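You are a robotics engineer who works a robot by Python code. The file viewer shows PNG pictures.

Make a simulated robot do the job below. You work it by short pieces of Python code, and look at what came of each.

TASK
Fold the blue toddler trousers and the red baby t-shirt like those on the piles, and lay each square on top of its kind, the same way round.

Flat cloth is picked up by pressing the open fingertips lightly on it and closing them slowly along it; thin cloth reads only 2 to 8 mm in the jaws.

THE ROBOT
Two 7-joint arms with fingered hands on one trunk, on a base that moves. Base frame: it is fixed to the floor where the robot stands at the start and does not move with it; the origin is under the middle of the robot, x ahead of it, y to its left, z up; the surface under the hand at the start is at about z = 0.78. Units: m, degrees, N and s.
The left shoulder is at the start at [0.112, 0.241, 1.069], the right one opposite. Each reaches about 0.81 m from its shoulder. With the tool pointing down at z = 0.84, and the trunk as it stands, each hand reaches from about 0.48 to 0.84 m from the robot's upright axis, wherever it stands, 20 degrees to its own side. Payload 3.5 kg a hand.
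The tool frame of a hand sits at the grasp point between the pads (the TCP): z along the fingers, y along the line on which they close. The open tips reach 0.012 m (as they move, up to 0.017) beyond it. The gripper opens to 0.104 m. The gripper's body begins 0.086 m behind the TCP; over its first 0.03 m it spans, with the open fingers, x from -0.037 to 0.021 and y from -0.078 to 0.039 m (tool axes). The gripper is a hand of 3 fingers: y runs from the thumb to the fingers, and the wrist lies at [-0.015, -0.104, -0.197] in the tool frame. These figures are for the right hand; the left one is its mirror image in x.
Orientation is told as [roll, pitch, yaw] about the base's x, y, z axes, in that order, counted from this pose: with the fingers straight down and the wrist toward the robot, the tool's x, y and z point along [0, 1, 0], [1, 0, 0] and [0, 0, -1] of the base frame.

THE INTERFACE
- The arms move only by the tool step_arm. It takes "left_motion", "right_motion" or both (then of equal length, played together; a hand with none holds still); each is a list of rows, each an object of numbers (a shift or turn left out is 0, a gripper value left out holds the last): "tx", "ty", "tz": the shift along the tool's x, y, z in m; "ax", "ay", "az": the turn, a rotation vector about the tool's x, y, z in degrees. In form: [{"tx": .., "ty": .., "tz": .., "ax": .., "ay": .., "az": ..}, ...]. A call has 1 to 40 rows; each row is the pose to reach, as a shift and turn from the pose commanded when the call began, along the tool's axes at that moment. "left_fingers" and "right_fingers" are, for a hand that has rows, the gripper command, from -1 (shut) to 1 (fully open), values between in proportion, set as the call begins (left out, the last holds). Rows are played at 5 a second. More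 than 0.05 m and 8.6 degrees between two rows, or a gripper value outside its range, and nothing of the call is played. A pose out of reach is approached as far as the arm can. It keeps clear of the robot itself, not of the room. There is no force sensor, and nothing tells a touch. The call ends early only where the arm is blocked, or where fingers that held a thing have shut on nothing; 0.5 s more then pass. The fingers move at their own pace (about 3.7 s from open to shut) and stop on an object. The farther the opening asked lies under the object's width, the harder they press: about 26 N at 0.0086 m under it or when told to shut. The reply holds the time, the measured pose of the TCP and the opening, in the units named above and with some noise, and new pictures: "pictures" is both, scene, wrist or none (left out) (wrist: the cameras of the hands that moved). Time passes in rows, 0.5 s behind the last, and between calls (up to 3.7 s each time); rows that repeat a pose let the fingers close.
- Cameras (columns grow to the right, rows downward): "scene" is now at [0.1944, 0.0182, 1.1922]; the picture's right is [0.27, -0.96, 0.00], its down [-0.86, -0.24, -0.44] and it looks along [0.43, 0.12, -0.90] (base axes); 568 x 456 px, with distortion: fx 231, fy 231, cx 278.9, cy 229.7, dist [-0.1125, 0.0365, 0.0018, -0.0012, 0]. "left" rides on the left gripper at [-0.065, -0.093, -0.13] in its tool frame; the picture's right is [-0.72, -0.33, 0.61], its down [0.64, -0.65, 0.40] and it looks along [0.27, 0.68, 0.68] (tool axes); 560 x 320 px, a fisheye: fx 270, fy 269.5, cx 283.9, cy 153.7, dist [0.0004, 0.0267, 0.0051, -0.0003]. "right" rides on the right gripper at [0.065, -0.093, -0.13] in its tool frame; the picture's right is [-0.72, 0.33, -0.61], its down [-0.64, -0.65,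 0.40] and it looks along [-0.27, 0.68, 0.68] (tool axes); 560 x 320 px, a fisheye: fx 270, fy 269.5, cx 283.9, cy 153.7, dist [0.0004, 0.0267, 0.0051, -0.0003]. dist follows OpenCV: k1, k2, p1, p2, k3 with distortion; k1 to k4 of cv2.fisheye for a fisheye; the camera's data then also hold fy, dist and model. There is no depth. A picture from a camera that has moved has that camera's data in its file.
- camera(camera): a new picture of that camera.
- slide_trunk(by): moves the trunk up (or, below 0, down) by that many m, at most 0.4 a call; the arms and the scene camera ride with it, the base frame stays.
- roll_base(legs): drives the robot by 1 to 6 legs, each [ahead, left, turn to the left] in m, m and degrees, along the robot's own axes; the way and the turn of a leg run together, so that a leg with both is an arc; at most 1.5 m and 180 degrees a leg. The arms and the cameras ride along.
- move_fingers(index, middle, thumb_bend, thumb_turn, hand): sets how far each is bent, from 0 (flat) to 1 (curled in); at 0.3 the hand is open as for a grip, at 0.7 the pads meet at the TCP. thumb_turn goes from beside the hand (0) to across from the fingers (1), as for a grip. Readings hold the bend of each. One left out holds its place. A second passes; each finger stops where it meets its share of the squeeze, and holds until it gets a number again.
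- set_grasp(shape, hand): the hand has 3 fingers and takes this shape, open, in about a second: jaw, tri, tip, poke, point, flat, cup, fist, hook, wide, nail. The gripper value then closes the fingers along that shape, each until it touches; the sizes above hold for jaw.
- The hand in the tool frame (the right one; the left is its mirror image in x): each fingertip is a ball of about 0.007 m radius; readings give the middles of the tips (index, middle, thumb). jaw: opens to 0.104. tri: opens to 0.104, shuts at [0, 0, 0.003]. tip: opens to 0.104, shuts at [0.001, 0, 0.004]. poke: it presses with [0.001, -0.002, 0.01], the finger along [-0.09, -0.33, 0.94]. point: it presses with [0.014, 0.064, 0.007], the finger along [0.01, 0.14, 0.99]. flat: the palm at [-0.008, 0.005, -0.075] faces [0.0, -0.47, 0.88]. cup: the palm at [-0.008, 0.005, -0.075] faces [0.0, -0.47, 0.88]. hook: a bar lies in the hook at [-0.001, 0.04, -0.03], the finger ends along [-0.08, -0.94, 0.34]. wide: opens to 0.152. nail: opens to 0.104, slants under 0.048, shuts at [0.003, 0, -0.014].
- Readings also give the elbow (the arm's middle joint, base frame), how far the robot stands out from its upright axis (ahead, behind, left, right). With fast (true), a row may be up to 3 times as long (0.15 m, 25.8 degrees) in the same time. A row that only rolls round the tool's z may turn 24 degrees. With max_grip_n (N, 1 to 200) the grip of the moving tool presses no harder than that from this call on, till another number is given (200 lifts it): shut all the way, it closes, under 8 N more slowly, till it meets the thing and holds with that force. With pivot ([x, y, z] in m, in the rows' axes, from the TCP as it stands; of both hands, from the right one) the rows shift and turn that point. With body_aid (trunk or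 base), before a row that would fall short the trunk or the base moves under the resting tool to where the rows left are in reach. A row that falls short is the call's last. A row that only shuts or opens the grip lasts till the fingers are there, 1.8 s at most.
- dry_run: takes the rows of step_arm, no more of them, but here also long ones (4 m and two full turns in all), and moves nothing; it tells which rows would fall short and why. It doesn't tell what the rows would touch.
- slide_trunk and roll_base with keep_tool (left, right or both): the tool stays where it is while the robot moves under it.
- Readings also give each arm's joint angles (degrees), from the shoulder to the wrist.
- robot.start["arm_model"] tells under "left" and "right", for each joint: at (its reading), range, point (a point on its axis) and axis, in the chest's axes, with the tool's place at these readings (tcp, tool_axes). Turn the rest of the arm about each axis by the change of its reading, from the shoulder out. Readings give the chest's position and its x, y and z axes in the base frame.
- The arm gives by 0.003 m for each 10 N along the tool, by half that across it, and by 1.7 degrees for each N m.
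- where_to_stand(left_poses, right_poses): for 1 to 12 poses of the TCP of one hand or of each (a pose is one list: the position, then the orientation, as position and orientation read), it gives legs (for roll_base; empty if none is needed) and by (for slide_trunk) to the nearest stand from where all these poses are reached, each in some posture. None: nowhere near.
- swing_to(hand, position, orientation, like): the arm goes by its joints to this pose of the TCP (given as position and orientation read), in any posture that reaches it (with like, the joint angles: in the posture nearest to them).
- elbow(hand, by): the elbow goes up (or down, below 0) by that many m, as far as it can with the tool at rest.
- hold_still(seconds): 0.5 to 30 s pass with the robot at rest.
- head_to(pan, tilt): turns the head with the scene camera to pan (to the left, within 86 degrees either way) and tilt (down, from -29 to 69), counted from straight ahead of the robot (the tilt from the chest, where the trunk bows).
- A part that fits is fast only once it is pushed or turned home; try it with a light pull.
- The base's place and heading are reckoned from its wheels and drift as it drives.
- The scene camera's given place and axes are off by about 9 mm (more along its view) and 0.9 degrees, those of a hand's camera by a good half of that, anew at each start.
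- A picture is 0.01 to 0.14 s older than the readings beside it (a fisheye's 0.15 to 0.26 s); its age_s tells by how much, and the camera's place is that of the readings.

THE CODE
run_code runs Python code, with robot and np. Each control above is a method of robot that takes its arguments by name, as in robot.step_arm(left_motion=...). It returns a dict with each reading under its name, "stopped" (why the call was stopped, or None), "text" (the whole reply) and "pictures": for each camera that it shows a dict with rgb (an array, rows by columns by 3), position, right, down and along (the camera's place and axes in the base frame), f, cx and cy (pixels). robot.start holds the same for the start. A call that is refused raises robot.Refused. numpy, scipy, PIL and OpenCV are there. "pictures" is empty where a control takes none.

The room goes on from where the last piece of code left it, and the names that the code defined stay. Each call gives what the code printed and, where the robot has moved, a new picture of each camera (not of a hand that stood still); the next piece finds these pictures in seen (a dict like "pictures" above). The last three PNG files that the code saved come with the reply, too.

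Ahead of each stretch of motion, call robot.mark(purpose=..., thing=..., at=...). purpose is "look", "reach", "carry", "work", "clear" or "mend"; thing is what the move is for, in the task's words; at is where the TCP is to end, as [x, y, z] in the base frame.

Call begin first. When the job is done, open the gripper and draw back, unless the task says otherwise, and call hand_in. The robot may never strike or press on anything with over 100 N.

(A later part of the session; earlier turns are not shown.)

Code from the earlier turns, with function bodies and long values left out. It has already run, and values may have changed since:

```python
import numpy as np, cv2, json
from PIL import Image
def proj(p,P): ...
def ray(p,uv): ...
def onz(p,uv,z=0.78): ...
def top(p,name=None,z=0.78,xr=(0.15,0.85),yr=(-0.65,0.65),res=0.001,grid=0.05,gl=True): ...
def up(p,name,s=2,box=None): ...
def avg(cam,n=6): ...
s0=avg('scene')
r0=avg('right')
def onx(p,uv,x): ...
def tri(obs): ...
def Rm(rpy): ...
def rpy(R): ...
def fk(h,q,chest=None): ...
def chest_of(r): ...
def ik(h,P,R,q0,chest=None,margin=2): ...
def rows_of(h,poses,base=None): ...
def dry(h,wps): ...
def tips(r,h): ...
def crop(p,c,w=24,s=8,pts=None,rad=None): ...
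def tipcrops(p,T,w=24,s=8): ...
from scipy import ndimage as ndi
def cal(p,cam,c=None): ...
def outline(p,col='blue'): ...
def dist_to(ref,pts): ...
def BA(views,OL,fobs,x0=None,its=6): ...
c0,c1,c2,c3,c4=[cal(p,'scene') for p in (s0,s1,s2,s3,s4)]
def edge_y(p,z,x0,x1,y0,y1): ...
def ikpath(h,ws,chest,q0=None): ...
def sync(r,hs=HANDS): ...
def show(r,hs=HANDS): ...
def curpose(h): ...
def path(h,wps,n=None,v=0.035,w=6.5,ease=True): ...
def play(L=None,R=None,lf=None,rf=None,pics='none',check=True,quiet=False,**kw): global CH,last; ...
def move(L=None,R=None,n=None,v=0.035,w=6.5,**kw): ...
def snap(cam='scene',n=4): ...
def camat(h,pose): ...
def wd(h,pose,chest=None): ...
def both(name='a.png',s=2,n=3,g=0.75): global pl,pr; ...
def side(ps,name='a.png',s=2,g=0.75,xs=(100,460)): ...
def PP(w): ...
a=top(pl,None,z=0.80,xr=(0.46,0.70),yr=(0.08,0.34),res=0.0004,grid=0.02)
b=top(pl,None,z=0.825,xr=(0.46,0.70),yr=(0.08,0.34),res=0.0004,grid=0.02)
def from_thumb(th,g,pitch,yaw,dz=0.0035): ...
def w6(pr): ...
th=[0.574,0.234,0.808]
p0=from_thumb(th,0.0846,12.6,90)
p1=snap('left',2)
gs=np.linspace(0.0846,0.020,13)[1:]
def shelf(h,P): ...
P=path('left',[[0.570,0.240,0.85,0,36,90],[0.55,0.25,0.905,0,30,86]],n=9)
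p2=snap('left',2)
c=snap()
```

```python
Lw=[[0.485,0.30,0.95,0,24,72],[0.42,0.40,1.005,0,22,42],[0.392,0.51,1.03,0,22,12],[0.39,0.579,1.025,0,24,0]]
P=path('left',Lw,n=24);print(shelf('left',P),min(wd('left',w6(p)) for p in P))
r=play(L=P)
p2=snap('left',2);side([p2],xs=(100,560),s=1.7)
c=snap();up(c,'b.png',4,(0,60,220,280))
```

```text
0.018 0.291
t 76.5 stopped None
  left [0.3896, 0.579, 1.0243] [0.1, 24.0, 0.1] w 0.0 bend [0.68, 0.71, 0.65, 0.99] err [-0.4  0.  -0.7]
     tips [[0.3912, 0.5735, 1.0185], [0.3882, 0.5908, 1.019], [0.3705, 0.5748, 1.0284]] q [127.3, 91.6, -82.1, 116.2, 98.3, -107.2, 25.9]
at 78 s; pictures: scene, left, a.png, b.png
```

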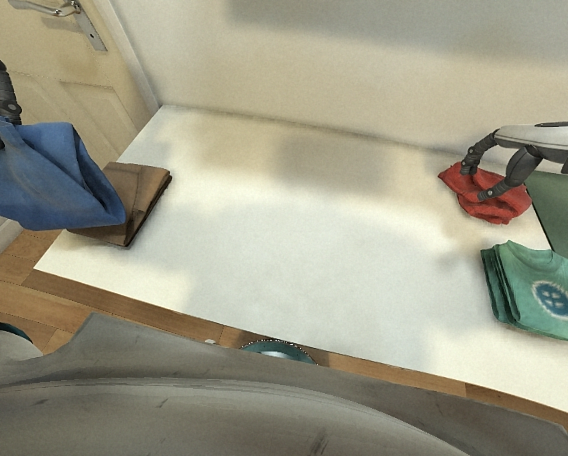

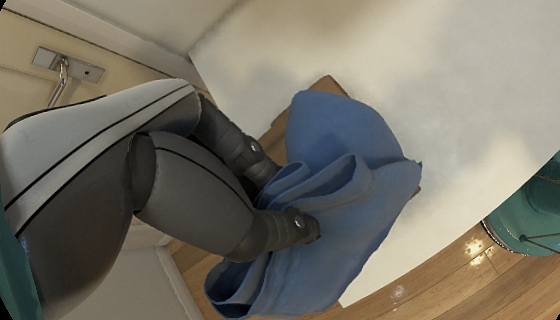

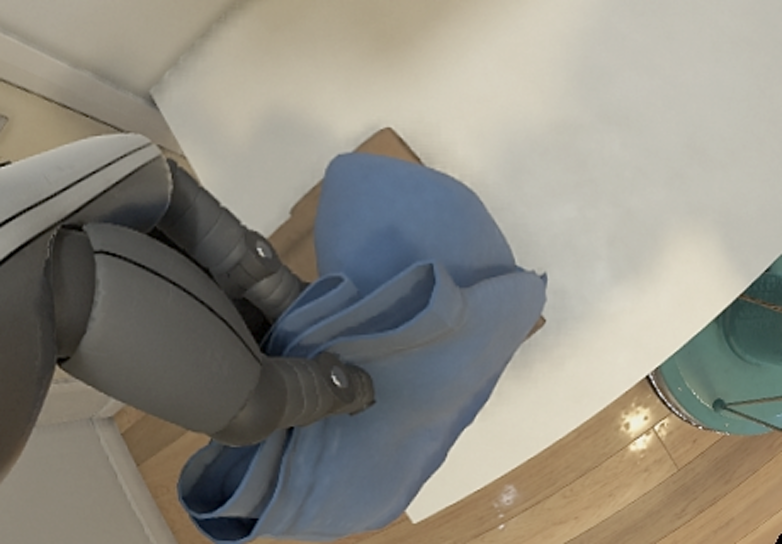

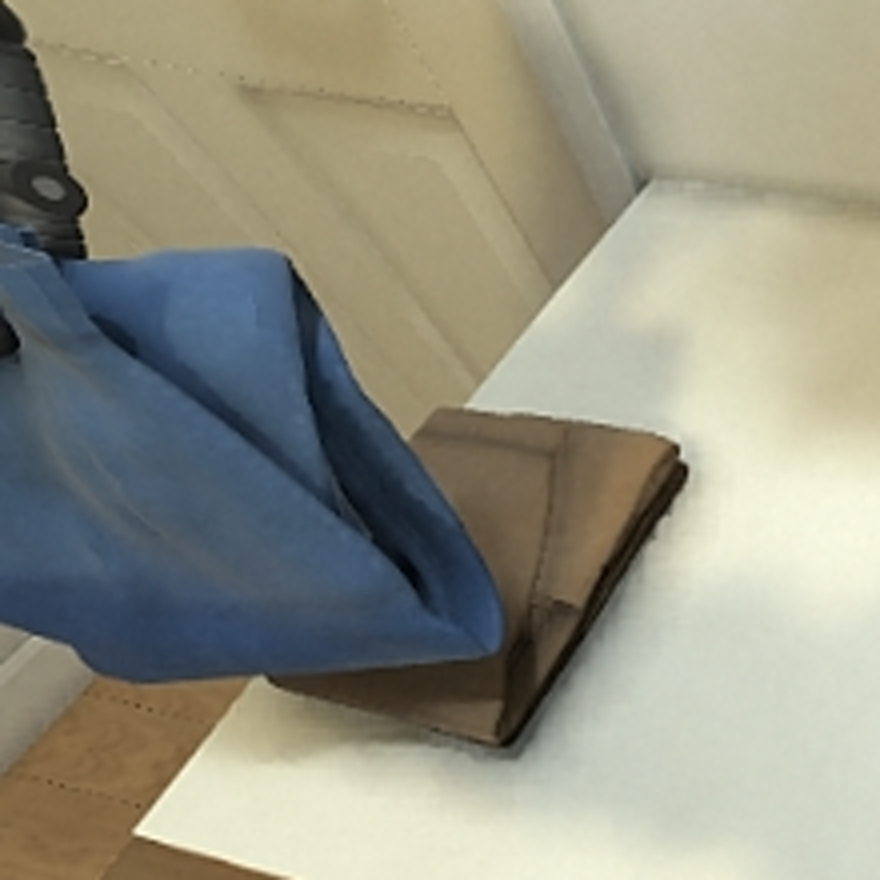

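```python
print(tri([(c,(124,222)),(p2,(421,164))]))
print(tri([(c,(71,63+60)),(p2,(300,91))]))
for z in (0.85,0.86,0.87): print(onz(c,[(124,222),(75,228),(28,229)],z).round(3).tolist())
print(onz(c,[(125,244),(68,229)],0.812))
```

```text
(array([0.36083399, 0.48555614, 0.86092601]), [array([-1.2,  1.2]), array([-0.8, -2.6])])
(array([0.44200729, 0.52839729, 1.01483625]), [array([-0.1,  0.2]), array([-0.2, -0.4])])
[[0.368, 0.494, 0.85], [0.335, 0.588, 0.85], [0.313, 0.682, 0.85]]
[[0.364, 0.485, 0.86], [0.332, 0.576, 0.86], [0.31, 0.668, 0.86]]
[[0.36, 0.476, 0.87], [0.328, 0.565, 0.87], [0.307, 0.654, 0.87]]
[[0.33716927 0.49833299 0.812     ]
 [0.34201337 0.64558273 0.812     ]]
at 78 s; pictures: none, as the robot has not moved
```

```python
r=move(L=[[0.391,0.573,1.005,0,24,-10],[0.394,0.572,0.978,0,24,-13]],n=7)
p2=snap('left',2);side([p2],xs=(100,560),s=1.7)
c=snap();up(c,'b.png',4,(0,60,220,280))
top(c,'c.png',z=0.822,xr=(0.25,0.6),yr=(0.42,0.75),res=0.0005)
```

```text
t 80.0 stopped None
  left [0.3937, 0.5718, 0.9775] [-0.2, 23.9, -13.0] w 0.0 bend [0.68, 0.71, 0.65, 0.98] err [-0.3 -0.2 -0.5]
     tips [[0.394, 0.5661, 0.9718], [0.395, 0.5836, 0.9722], [0.3734, 0.5701, 0.9818]] q [121.5, 94.2, -85.7, 119.6, 97.3, -97.4, 13.7]
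at 80 s; pictures: scene, left, a.png, b.png, c.png
```

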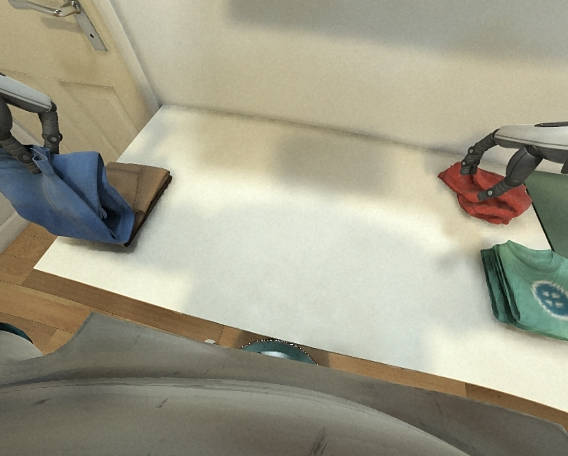

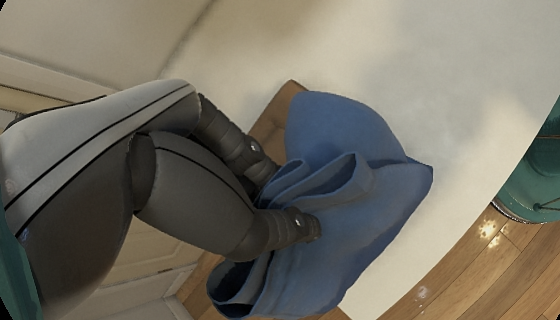

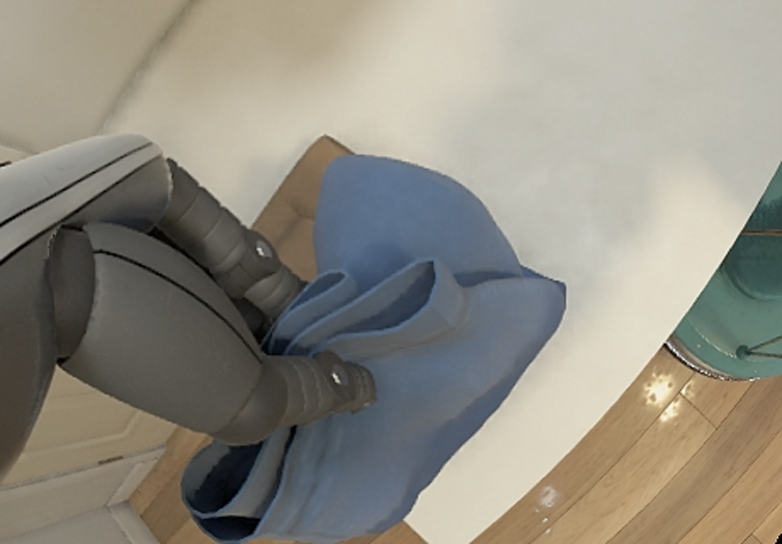

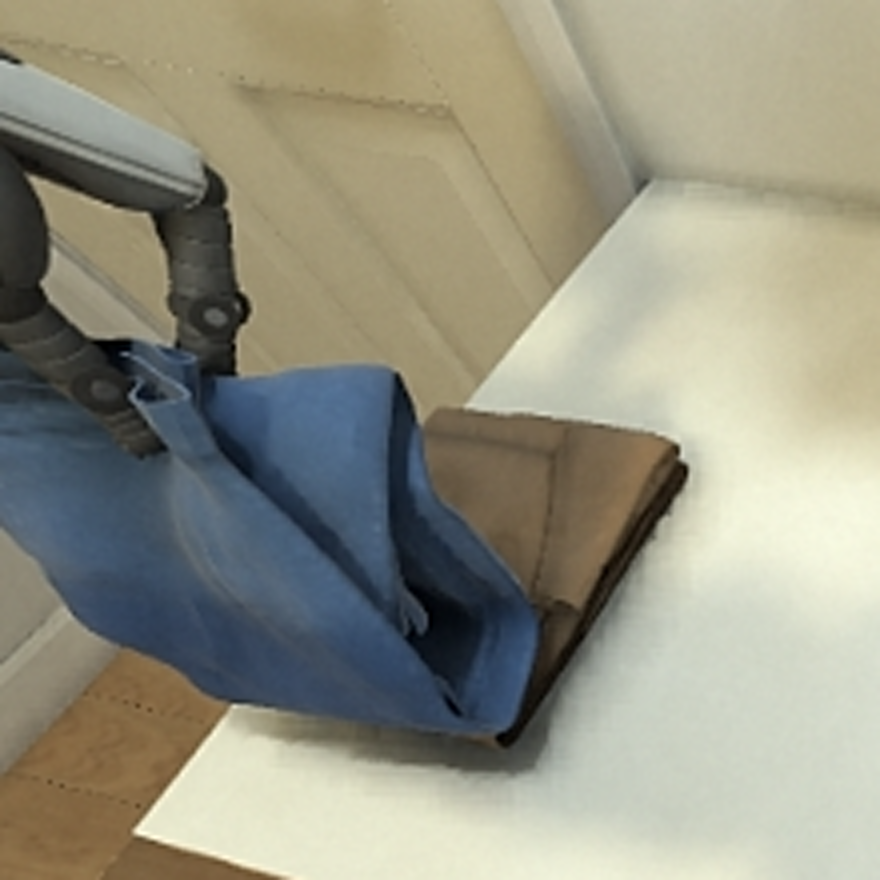

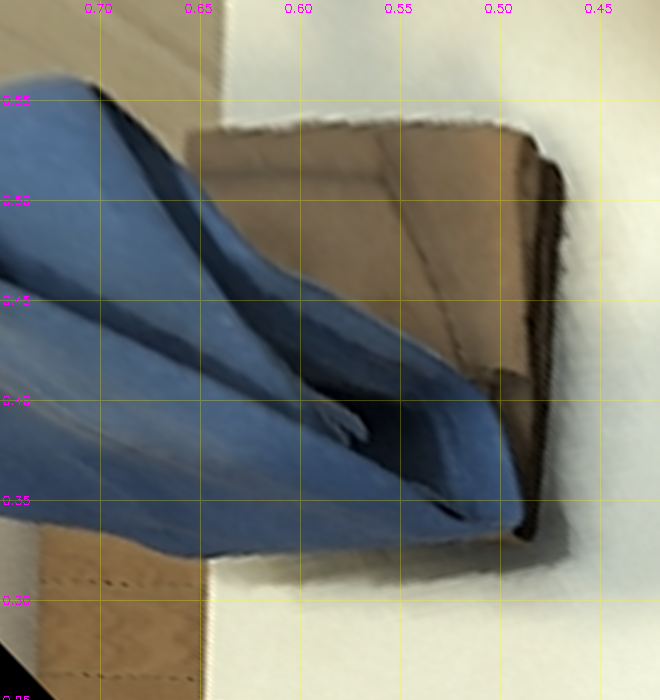

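```python
r=move(L=[[0.43,0.572,0.965,0,28,-12],[0.472,0.573,0.925,0,34,-9],[0.497,0.574,0.878,0,38,-7]],n=11)
p2=snap('left',2);side([p2],xs=(100,560),s=1.7)
c=snap();up(c,'b.png',5,(30,100,200,270))
a=top(c,None,z=0.835,xr=(0.25,0.6),yr=(0.42,0.75),res=0.0005)
b=top(p2,None,z=0.835,xr=(0.25,0.6),yr=(0.42,0.75),res=0.0005)
Image.fromarray(np.hstack([a,b])).save('c.png')
```

```text
t 82.8 stopped None
  left [0.497, 0.5735, 0.8783] [0.1, 37.8, -7.1] w 0.0 bend [0.68, 0.71, 0.65, 0.98] err [ 0.  -0.5  0.3]
     tips [[0.4965, 0.568, 0.8723], [0.4969, 0.5854, 0.8743], [0.4785, 0.5696, 0.8871]] q [108.5, 69.1, -97.0, 89.5, 92.1, -88.9, 13.1]
at 83 s; pictures: scene, left, a.png, b.png, c.png
```

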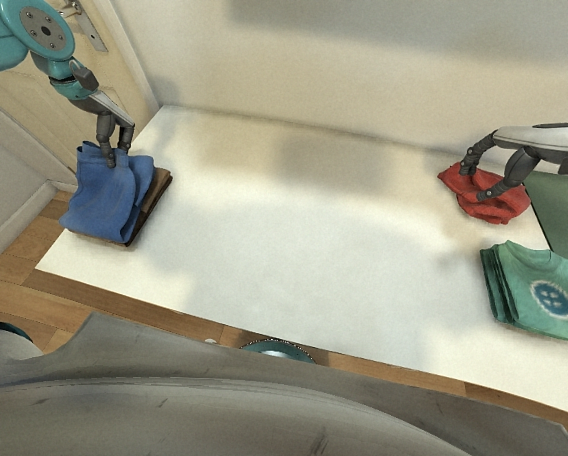

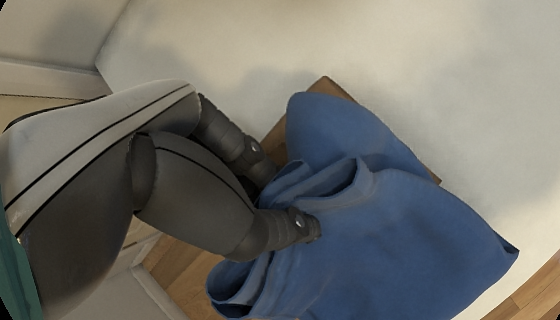

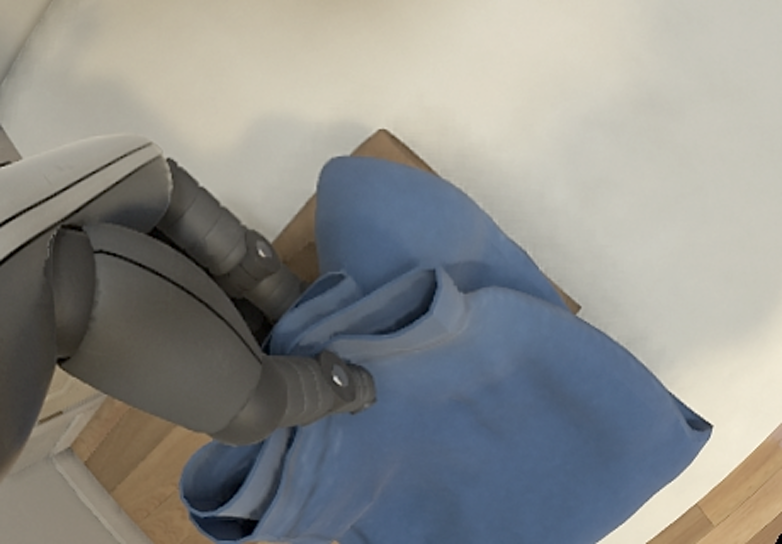

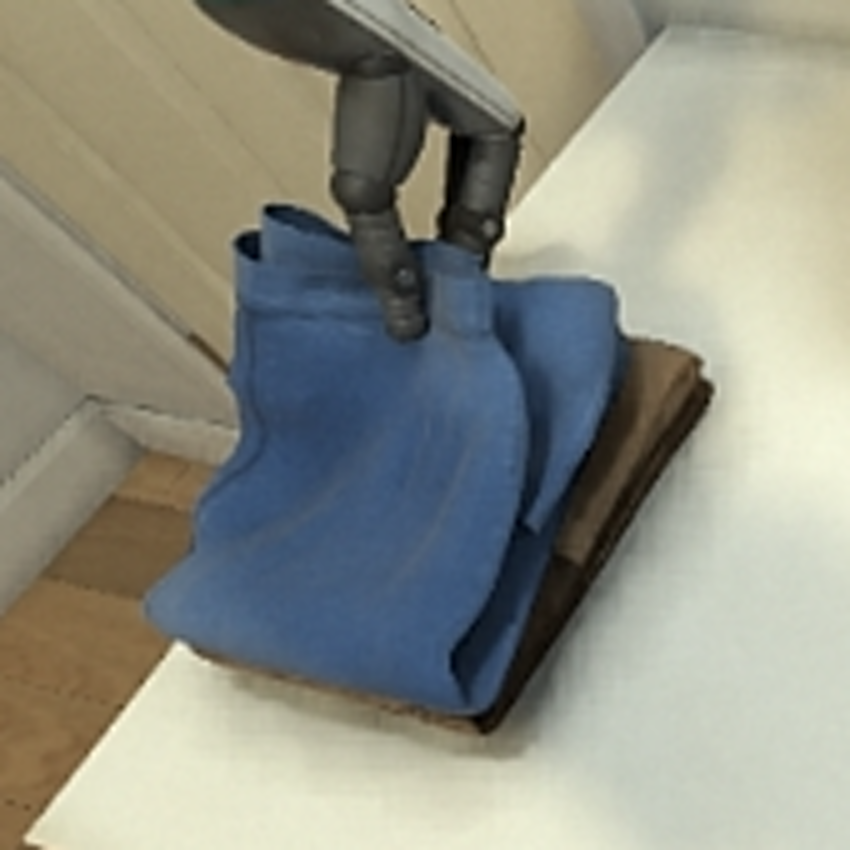

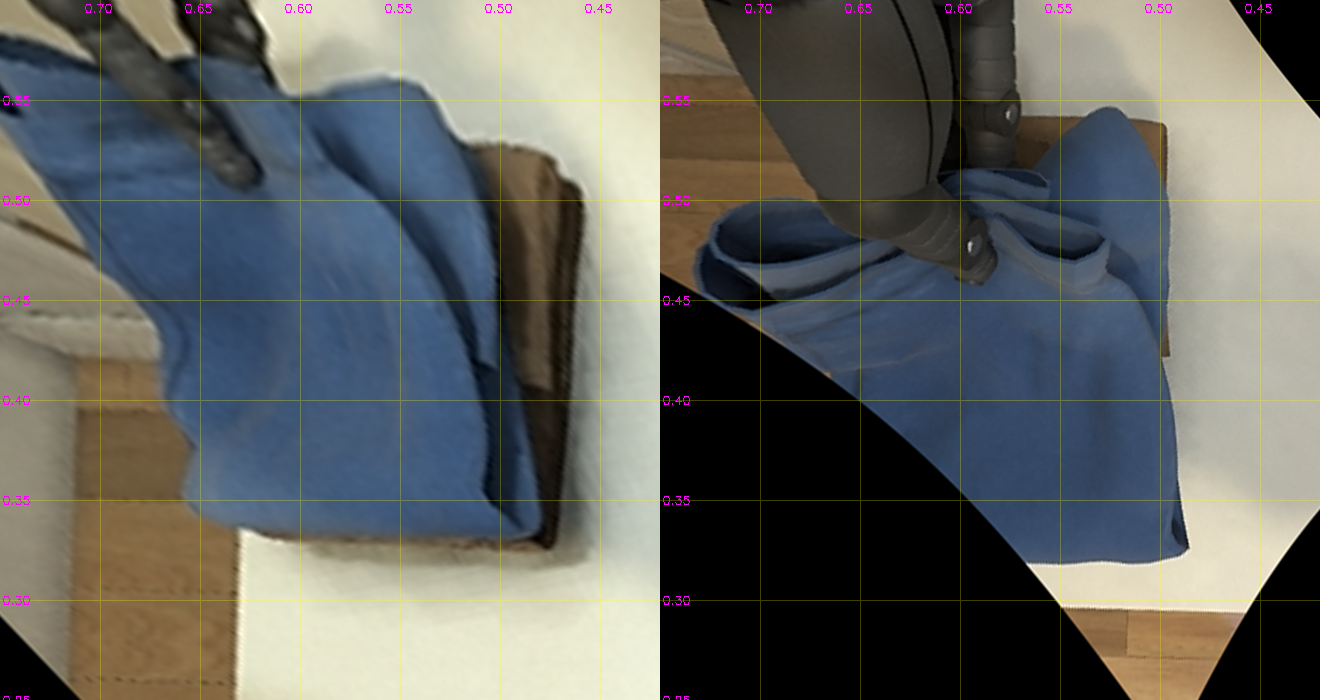

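```python
r=move(L=[[0.503,0.571,0.851,0,40,-5]],n=4)
robot.mark(purpose='clear',thing='folded blue toddler trousers',at=[0.56,0.571,0.856])
P=path('left',[[0.507,0.571,0.853,0,38,-5]],n=4,ease=False)
f=[PP([0.507+0.052*u,0.571,0.853+0.002*u,0,38-10*u,-5]) for u in np.linspace(0,1,8)[1:]]
r=play(L=P+f,lf=-0.2)
p2=snap('left',2);side([p2],xs=(100,560),s=1.7)
c=snap();up(c,'b.png',5,(30,100,200,270))
```

```text
t 84.2 stopped None
  left [0.5031, 0.5709, 0.8511] [-0.1, 39.9, -5.1] w 0.0 bend [0.68, 0.71, 0.65, 0.98] err [ 0.1 -0.1  0.1]
     tips [[0.5026, 0.5654, 0.8451], [0.5024, 0.5828, 0.8472], [0.4851, 0.5663, 0.8605]] q [108.0, 66.1, -101.7, 85.5, 93.3, -85.8, 14.0]
t 86.7 stopped None
  left [0.5592, 0.5709, 0.8548] [0.0, 28.1, -5.0] w 0.0431 bend [0.54, 0.54, 0.53, 1.0] err [ 0.2 -0.1 -0.2]
     tips [[0.5821, 0.5627, 0.8379], [0.5835, 0.5794, 0.8395], [0.5324, 0.5745, 0.866]] q [106.5, 64.5, -98.3, 82.0, 90.2, -76.4, 12.7]
at 87 s; pictures: scene, left, a.png, b.png
```

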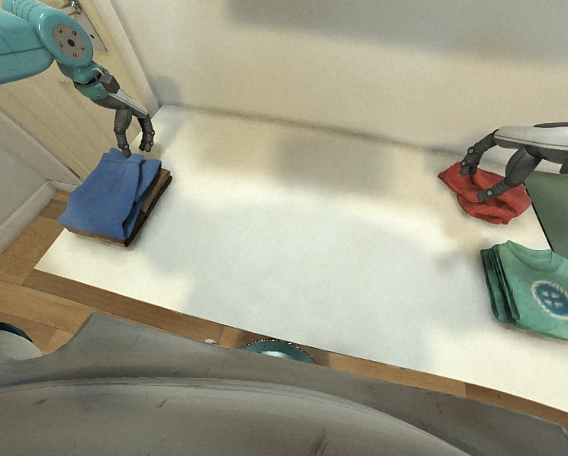

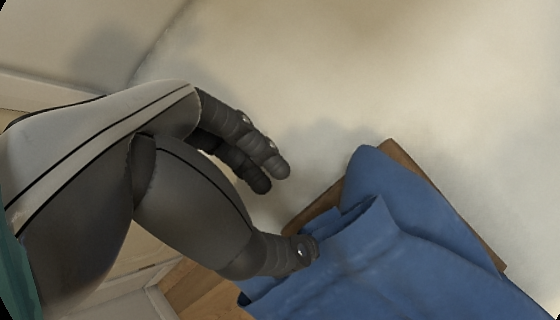

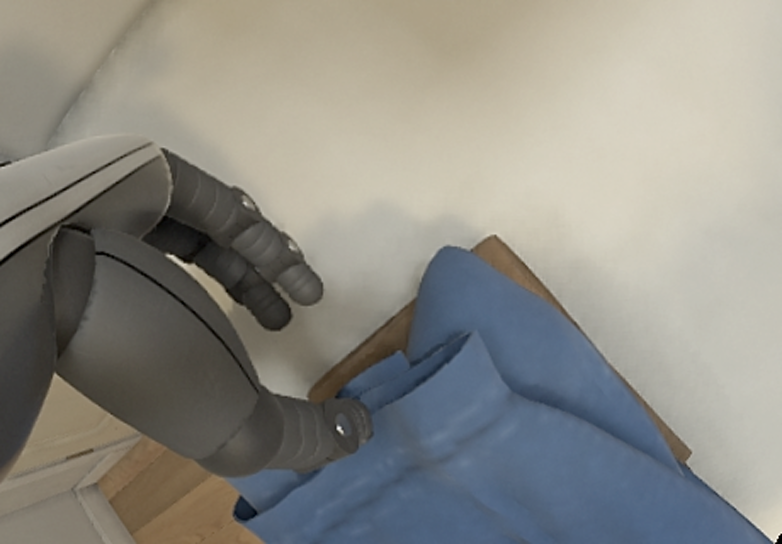

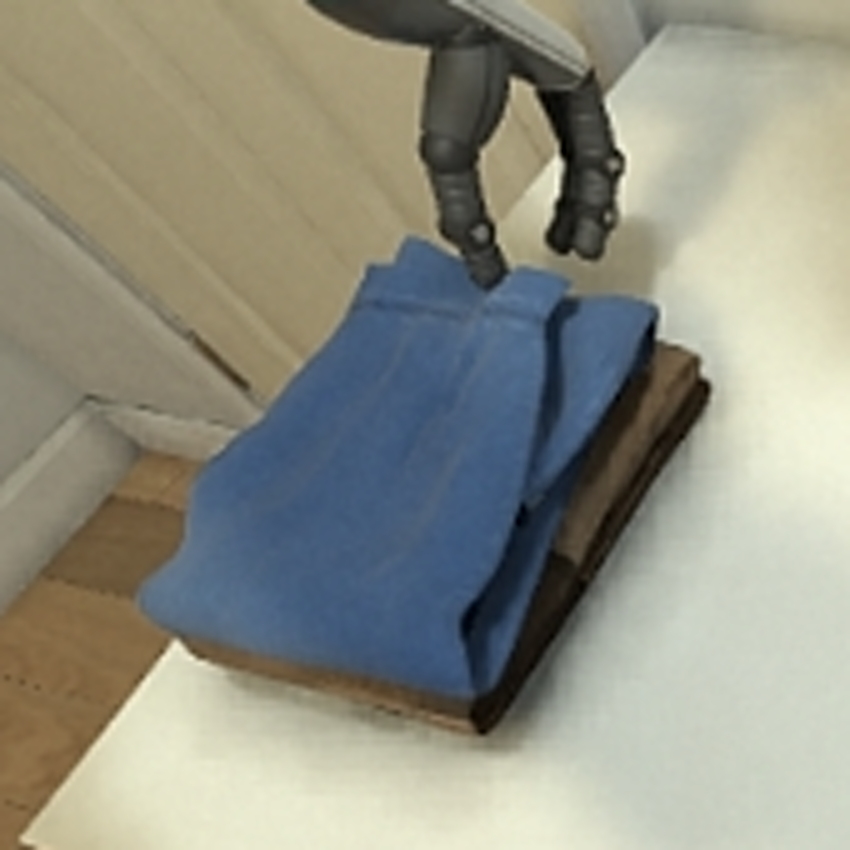

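```python
robot.mark(purpose='clear',thing='folded blue toddler trousers',at=[0.54,0.56,0.97])
r=move(L=[[0.565,0.571,0.89,0,26,-5],[0.54,0.575,0.97,0,22,-12]],n=7)
p2=snap('left',4);side([p2],xs=(100,560),s=1.7)
c=snap();up(c,'b.png',5,(30,100,200,270))
a=top(c,None,z=0.855,xr=(0.25,0.6),yr=(0.42,0.75),res=0.0005)
b=top(p2,None,z=0.84,xr=(0.25,0.6),yr=(0.42,0.75),res=0.0005)
Image.fromarray(np.hstack([a,b])).save('c.png');print(p2['position'])
```

```text
t 88.5 stopped None
  left [0.5395, 0.5752, 0.9701] [0.3, 21.8, -12.0] w 0.0429 bend [0.54, 0.54, 0.53, 1.0] err [-0.5  0.2  0.1]
     tips [[0.5629, 0.5639, 0.9559], [0.5662, 0.5804, 0.9576], [0.5123, 0.5823, 0.9783]] q [118.4, 70.8, -92.0, 89.6, 92.9, -87.5, 7.0]
[0.4862251  0.52073716 1.11683417]
at 89 s; pictures: scene, left, a.png, b.png, c.png
```

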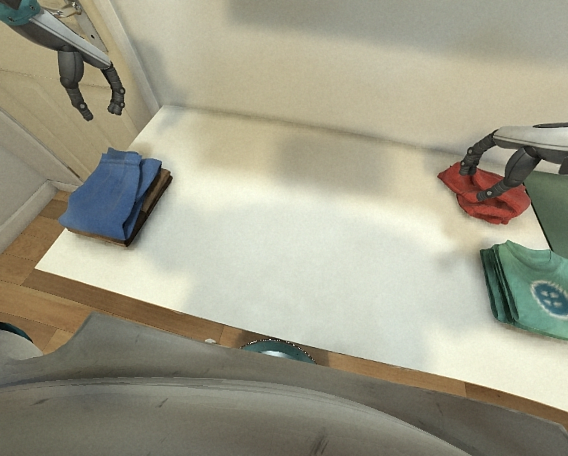

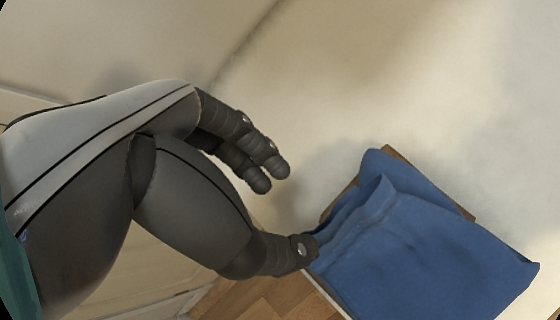

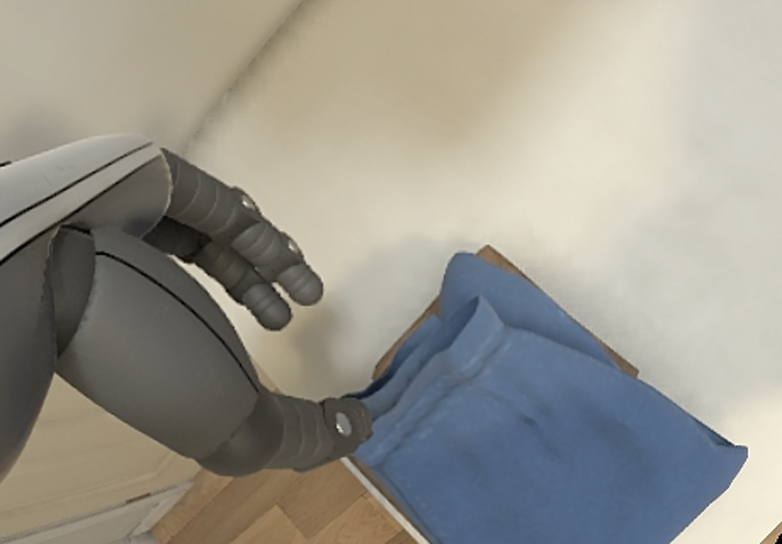

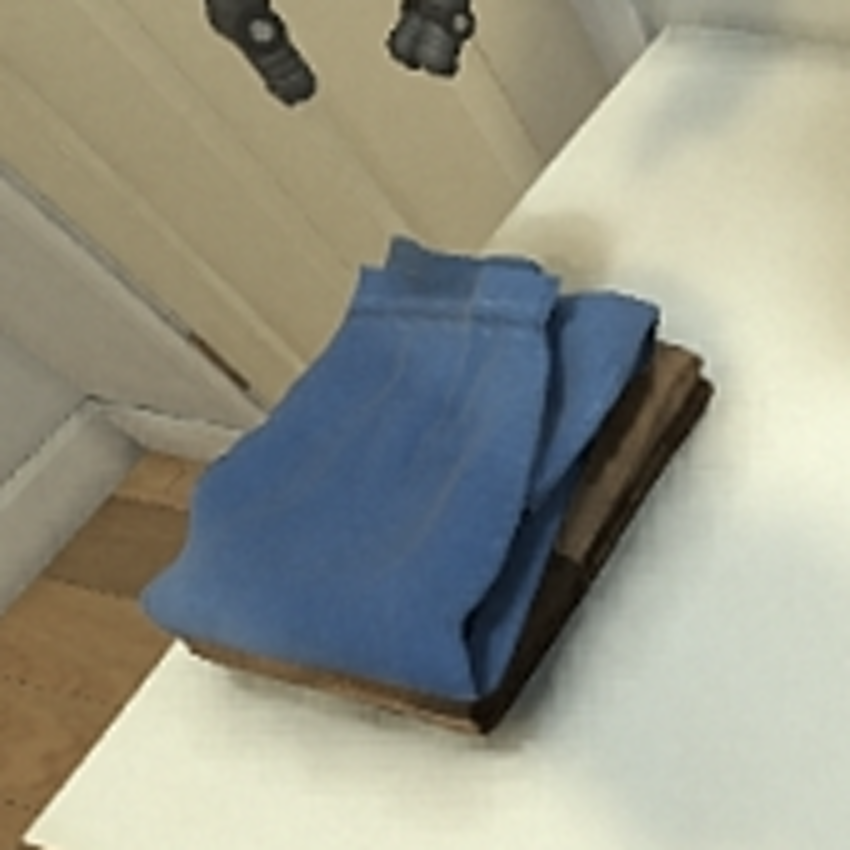

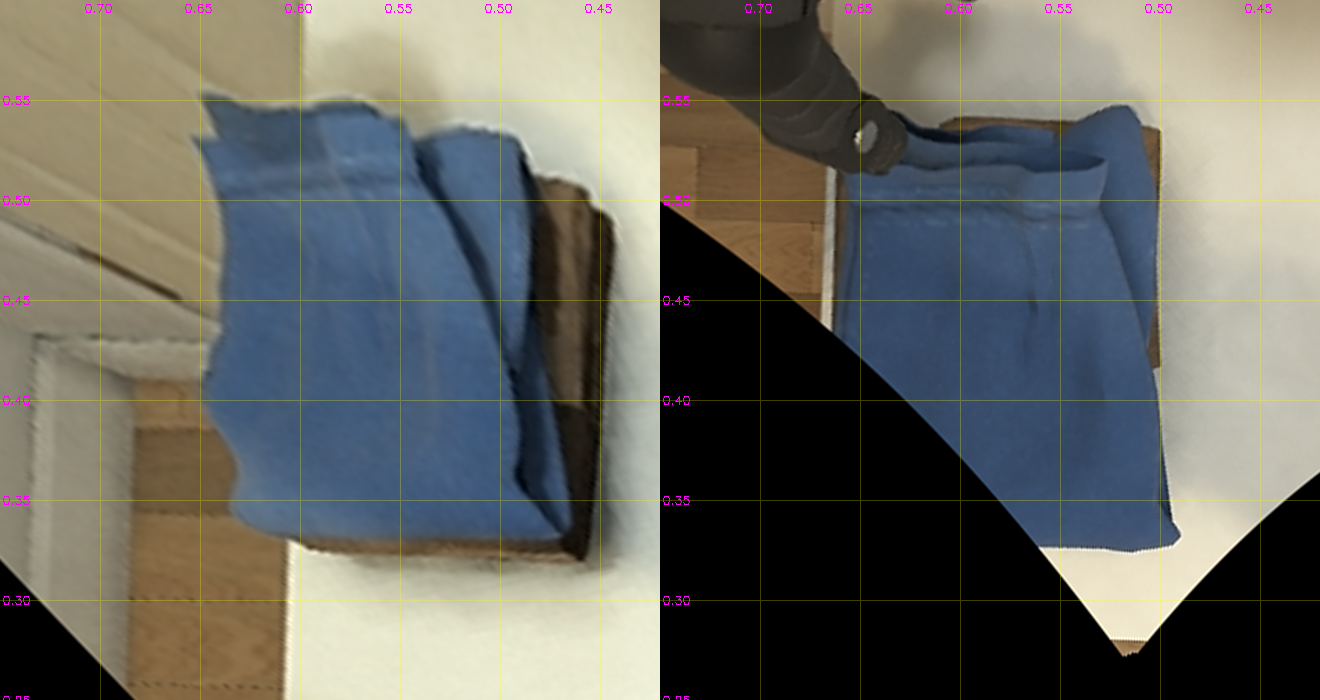

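```python
pts=[[0.695,-0.19,0.79],[0.72,-0.41,0.79],[0.58,-0.30,0.79],[0.77,-0.27,0.79],[0.67,-0.30,0.82]]
for pose in ([0.62,-0.33,0.92,0,0,-30],[0.62,-0.36,0.92,0,10,-30],[0.63,-0.38,0.92,0,15,-20],[0.6,-0.36,0.93,0,10,-45],[0.64,-0.40,0.92,0,10,-15]):
    print(pose,proj(camat('right',pose),pts).round(0).tolist(),wd('right',pose),shelf('right',[PP(pose)]))
c=snap('scene',12)
im=c['rgb'][150:345,425:568].astype(float)/255
Image.fromarray(cv2.resize((255*im**0.8).astype(np.uint8),None,fx=6,fy=6,interpolation=cv2.INTER_CUBIC)).save('a.png')
im=r0['rgb'][130:250,250:350].astype(float)/255
im2=s0['rgb'][125:215,395:505].astype(float)/255
Image.fromarray(np.hstack([cv2.resize((255*im**0.6).astype(np.uint8),(600,720),interpolation=cv2.INTER_CUBIC),cv2.resize((255*im2**0.7).astype(np.uint8),(880,720),interpolation=cv2.INTER_CUBIC)])).save('b.png')
```

```text
[0.62, -0.33, 0.92, 0, 0, -30] [[82.0, 142.0], [265.0, 166.0], [178.0, 276.0], [166.0, 103.0], [190.0, 178.0]] 0.436 0.073
[0.62, -0.36, 0.92, 0, 10, -30] [[71.0, 121.0], [261.0, 143.0], [158.0, 254.0], [158.0, 78.0], [172.0, 158.0]] 0.486 0.058
[0.63, -0.38, 0.92, 0, 15, -20] [[80.0, 94.0], [265.0, 146.0], [137.0, 237.0], [171.0, 65.0], [166.0, 145.0]] 0.528 0.053
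[0.6, -0.36, 0.93, 0, 10, -45] [[48.0, 146.0], [236.0, 119.0], [164.0, 249.0], [122.0, 81.0], [154.0, 155.0]] 0.469 0.048
[0.64, -0.4, 0.92, 0, 10, -15] [[64.0, 90.0], [246.0, 160.0], [105.0, 239.0], [158.0, 71.0], [143.0, 147.0]] 0.531 0.058
at 89 s; pictures: a.png, b.png
```

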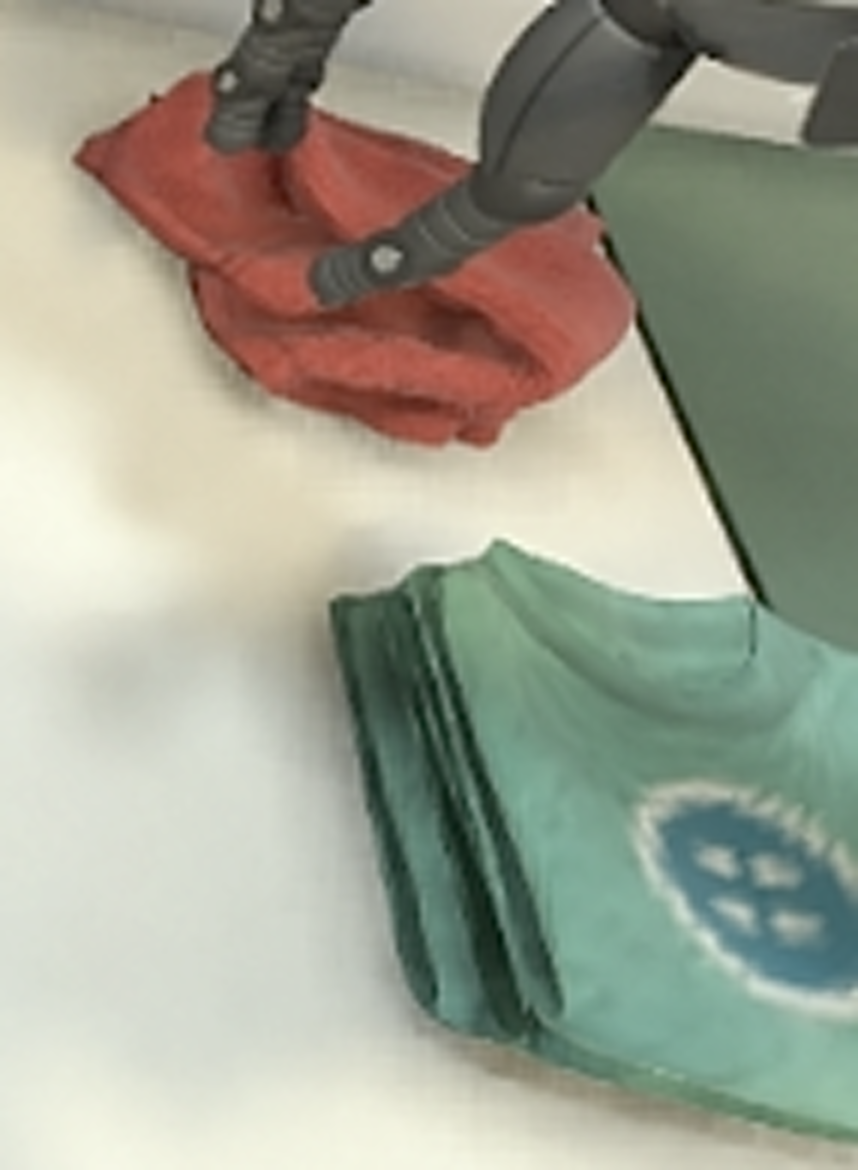

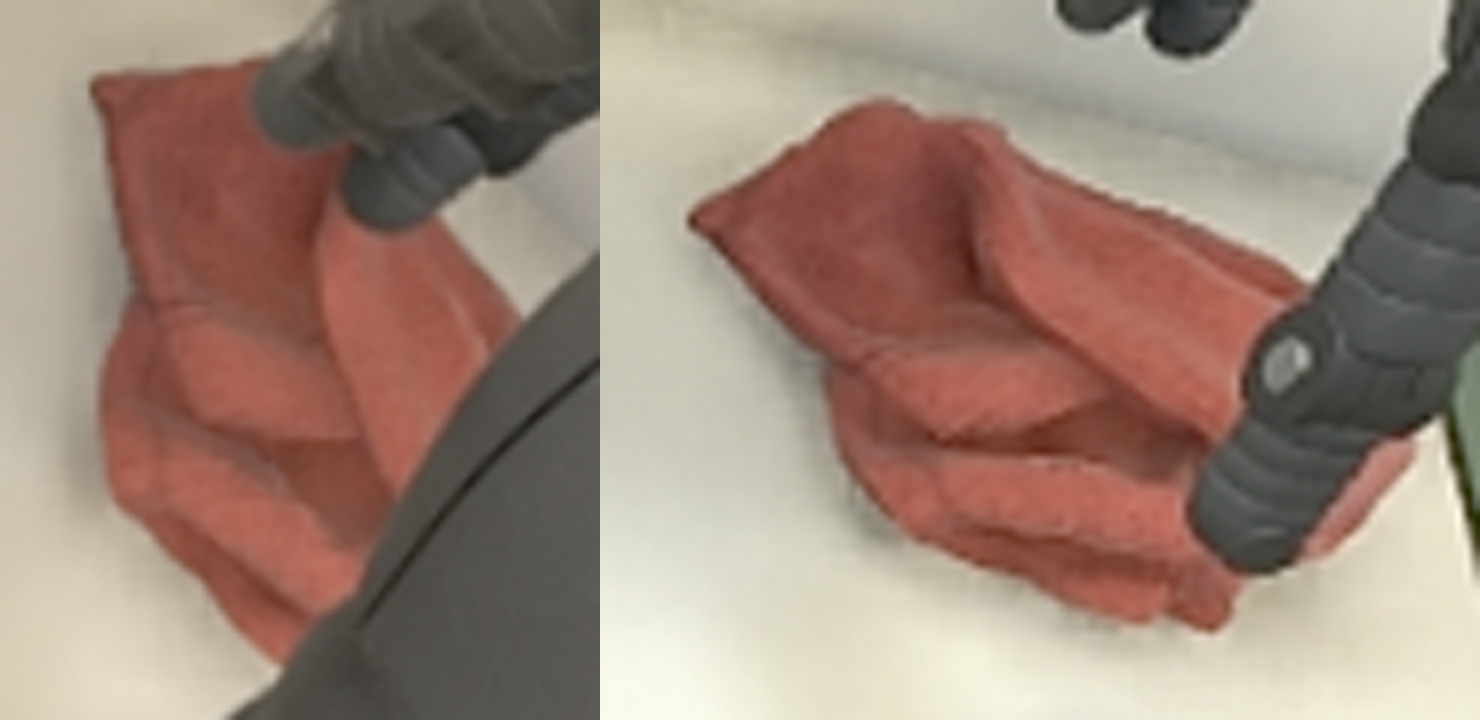

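```python
robot.mark(purpose='reach',thing='red baby t-shirt',at=[0.63,-0.32,0.91])
r=move(R=[[0.63,-0.33,0.91,0,6,-28]],L=[[0.50,0.45,0.95,0,5,-15]])
pr=snap('right',12)
im=pr['rgb'][70:320,30:330].astype(float)/255
Image.fromarray(cv2.resize((255*np.clip(im*1.2,0,1)**0.75).astype(np.uint8),None,fx=4,fy=4,interpolation=cv2.INTER_CUBIC)).save('a.png')
top(pr,'b.png',z=0.805,xr=(0.53,0.81),yr=(-0.45,-0.15),res=0.0003,gl=False)
```

```text
t 91.1 stopped None
  left [0.4999, 0.4502, 0.9499] [0.1, 5.2, -14.9] w 0.0429 bend [0.54, 0.54, 0.53, 1.0] err [-0.1  0.2 -0.1]
     tips [[0.5256, 0.437, 0.9435], [0.5293, 0.4534, 0.945], [0.472, 0.459, 0.9498]] q [113.7, 79.1, -88.8, 126.5, 80.9, -71.6, 34.8]
  right [0.6289, -0.3296, 0.9101] [-0.4, 6.0, -28.2] w 0.0416 bend [0.54, 0.54, 0.54, 1.0] err [-1.1  0.4  0.1]
     tips [[0.6557, -0.3378, 0.9029], [0.6472, -0.3519, 0.9038], [0.6028, -0.3155, 0.9102]] q [106.7, 66.8, -90.9, 85.7, 67.6, -71.9, 50.3]
at 91 s; pictures: scene, right, left, a.png, b.png
```

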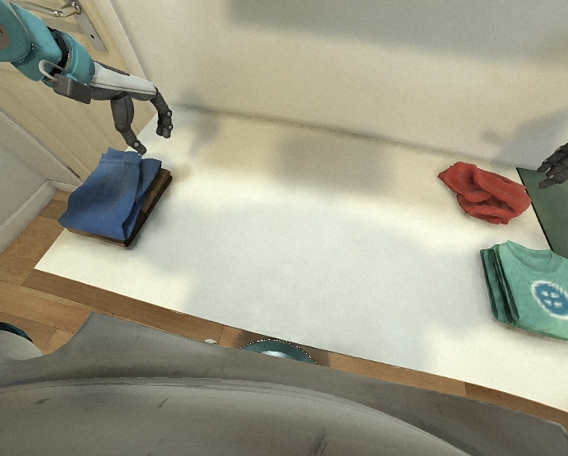

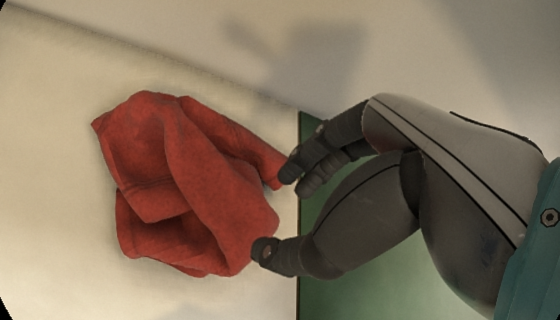

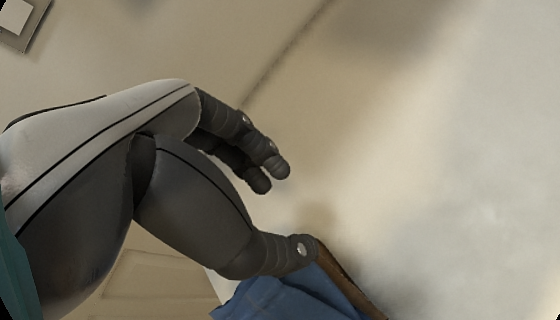

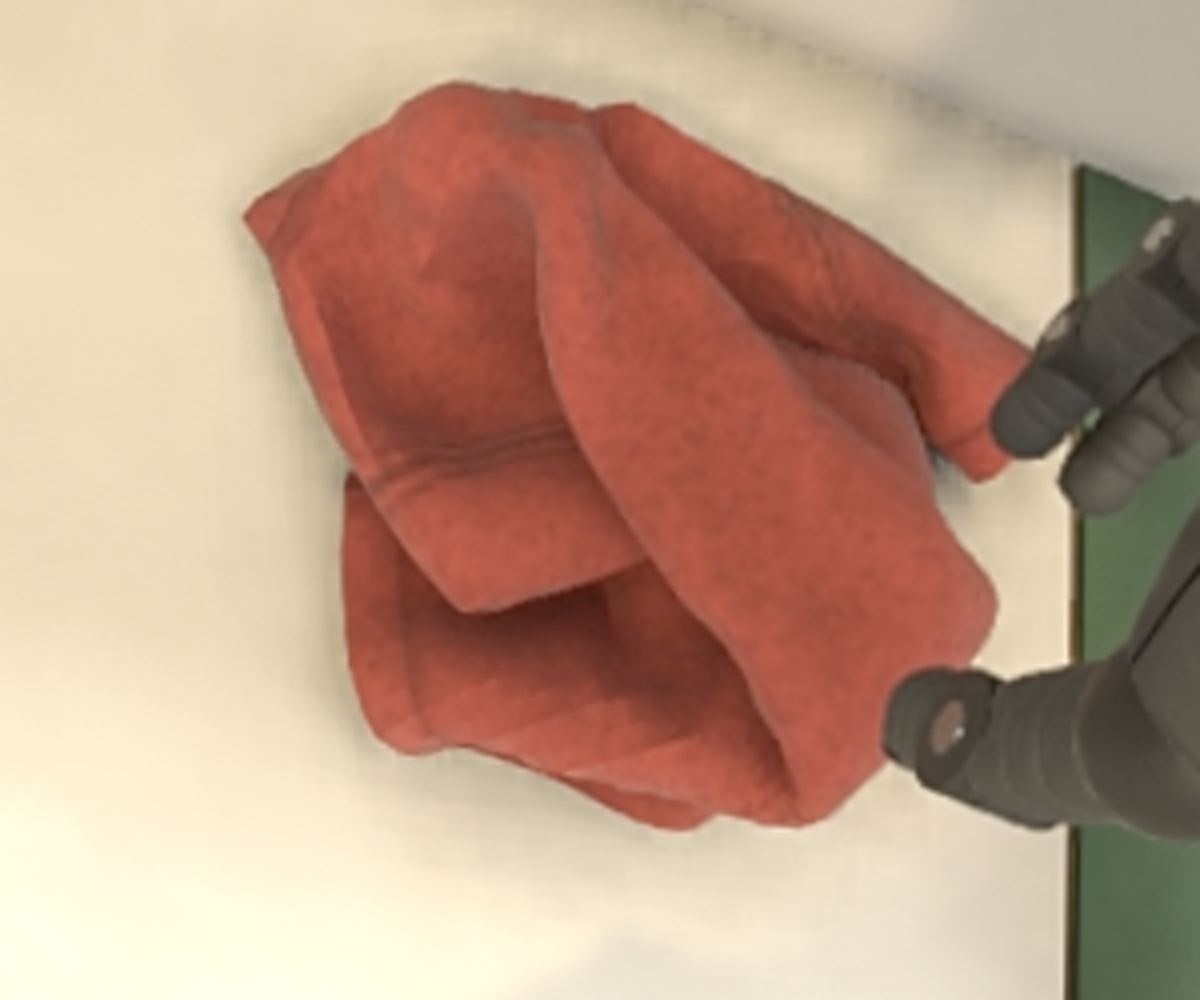

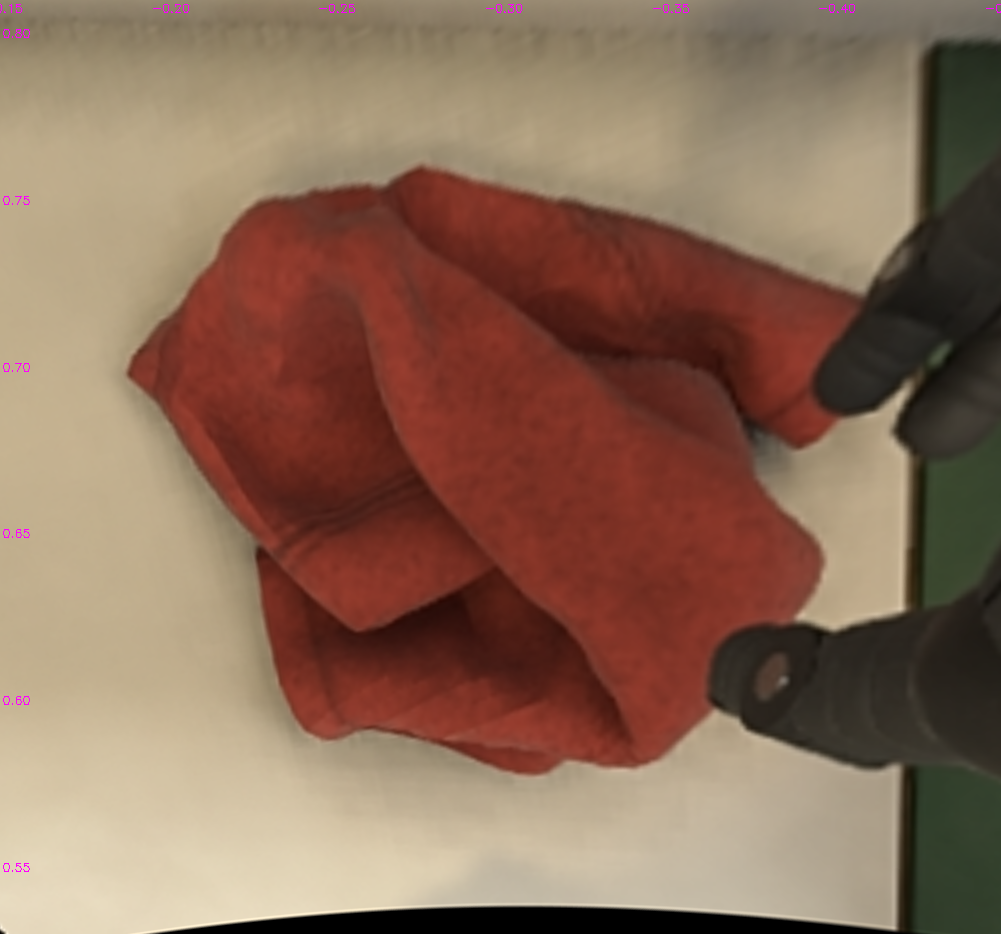

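```python
c=snap('scene',12);cr0=cal(r0,'right')
def A(x,y): return (30+x/4-0.375,70+y/4-0.375)
def B0(x,y): return (395+(x-600)/8-0.44,125+y/8-0.44)
def B1(x,y): return (250+x/6-0.42,130+y/6-0.42)
for nm,a,b,d in [('corner',A(470,612),B0(942,440),B1(208,425)),('stitch',A(378,490),B0(865,362),B1(155,305)),('left tip',A(245,215),B0(688,220),B1(92,82)),('lower band',A(400,752),B0(915,535),B1(125,510))]:
    X,e=tri([(pr,a),(c0,b),(cr0,d)]);print(nm,X.round(3),[x.tolist() for x in e])
im=c['rgb'][150:235,430:540].astype(float)/255
Image.fromarray(cv2.resize((255*im**0.8).astype(np.uint8),None,fx=10,fy=10,interpolation=cv2.INTER_CUBIC)).save('a.png')
pr=snap('right',30)
g=pr['rgb'][85:285,85:290,0].astype(float);g=np.clip((g-ndi.gaussian_filter(g,5))*7+0.8*g+20,0,255)
Image.fromarray(cv2.resize(g.astype(np.uint8),None,fx=5,fy=5,interpolation=cv2.INTER_CUBIC)).save('b.png')
```

```text
corner [ 0.621 -0.261  0.799] [[1.4, 0.6], [0.7, -0.3], [-1.5, -0.5]]
stitch [ 0.644 -0.235  0.799] [[0.3, 0.8], [-0.8, -0.2], [0.7, 0.4]]
left tip [ 0.705 -0.187  0.788] [[1.1, 1.8], [-0.4, -0.8], [-0.1, 0.1]]
lower band [ 0.587 -0.251  0.793] [[3.4, 2.5], [-0.3, -0.6], [-1.2, -1.1]]
at 91 s; pictures: a.png, b.png
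```

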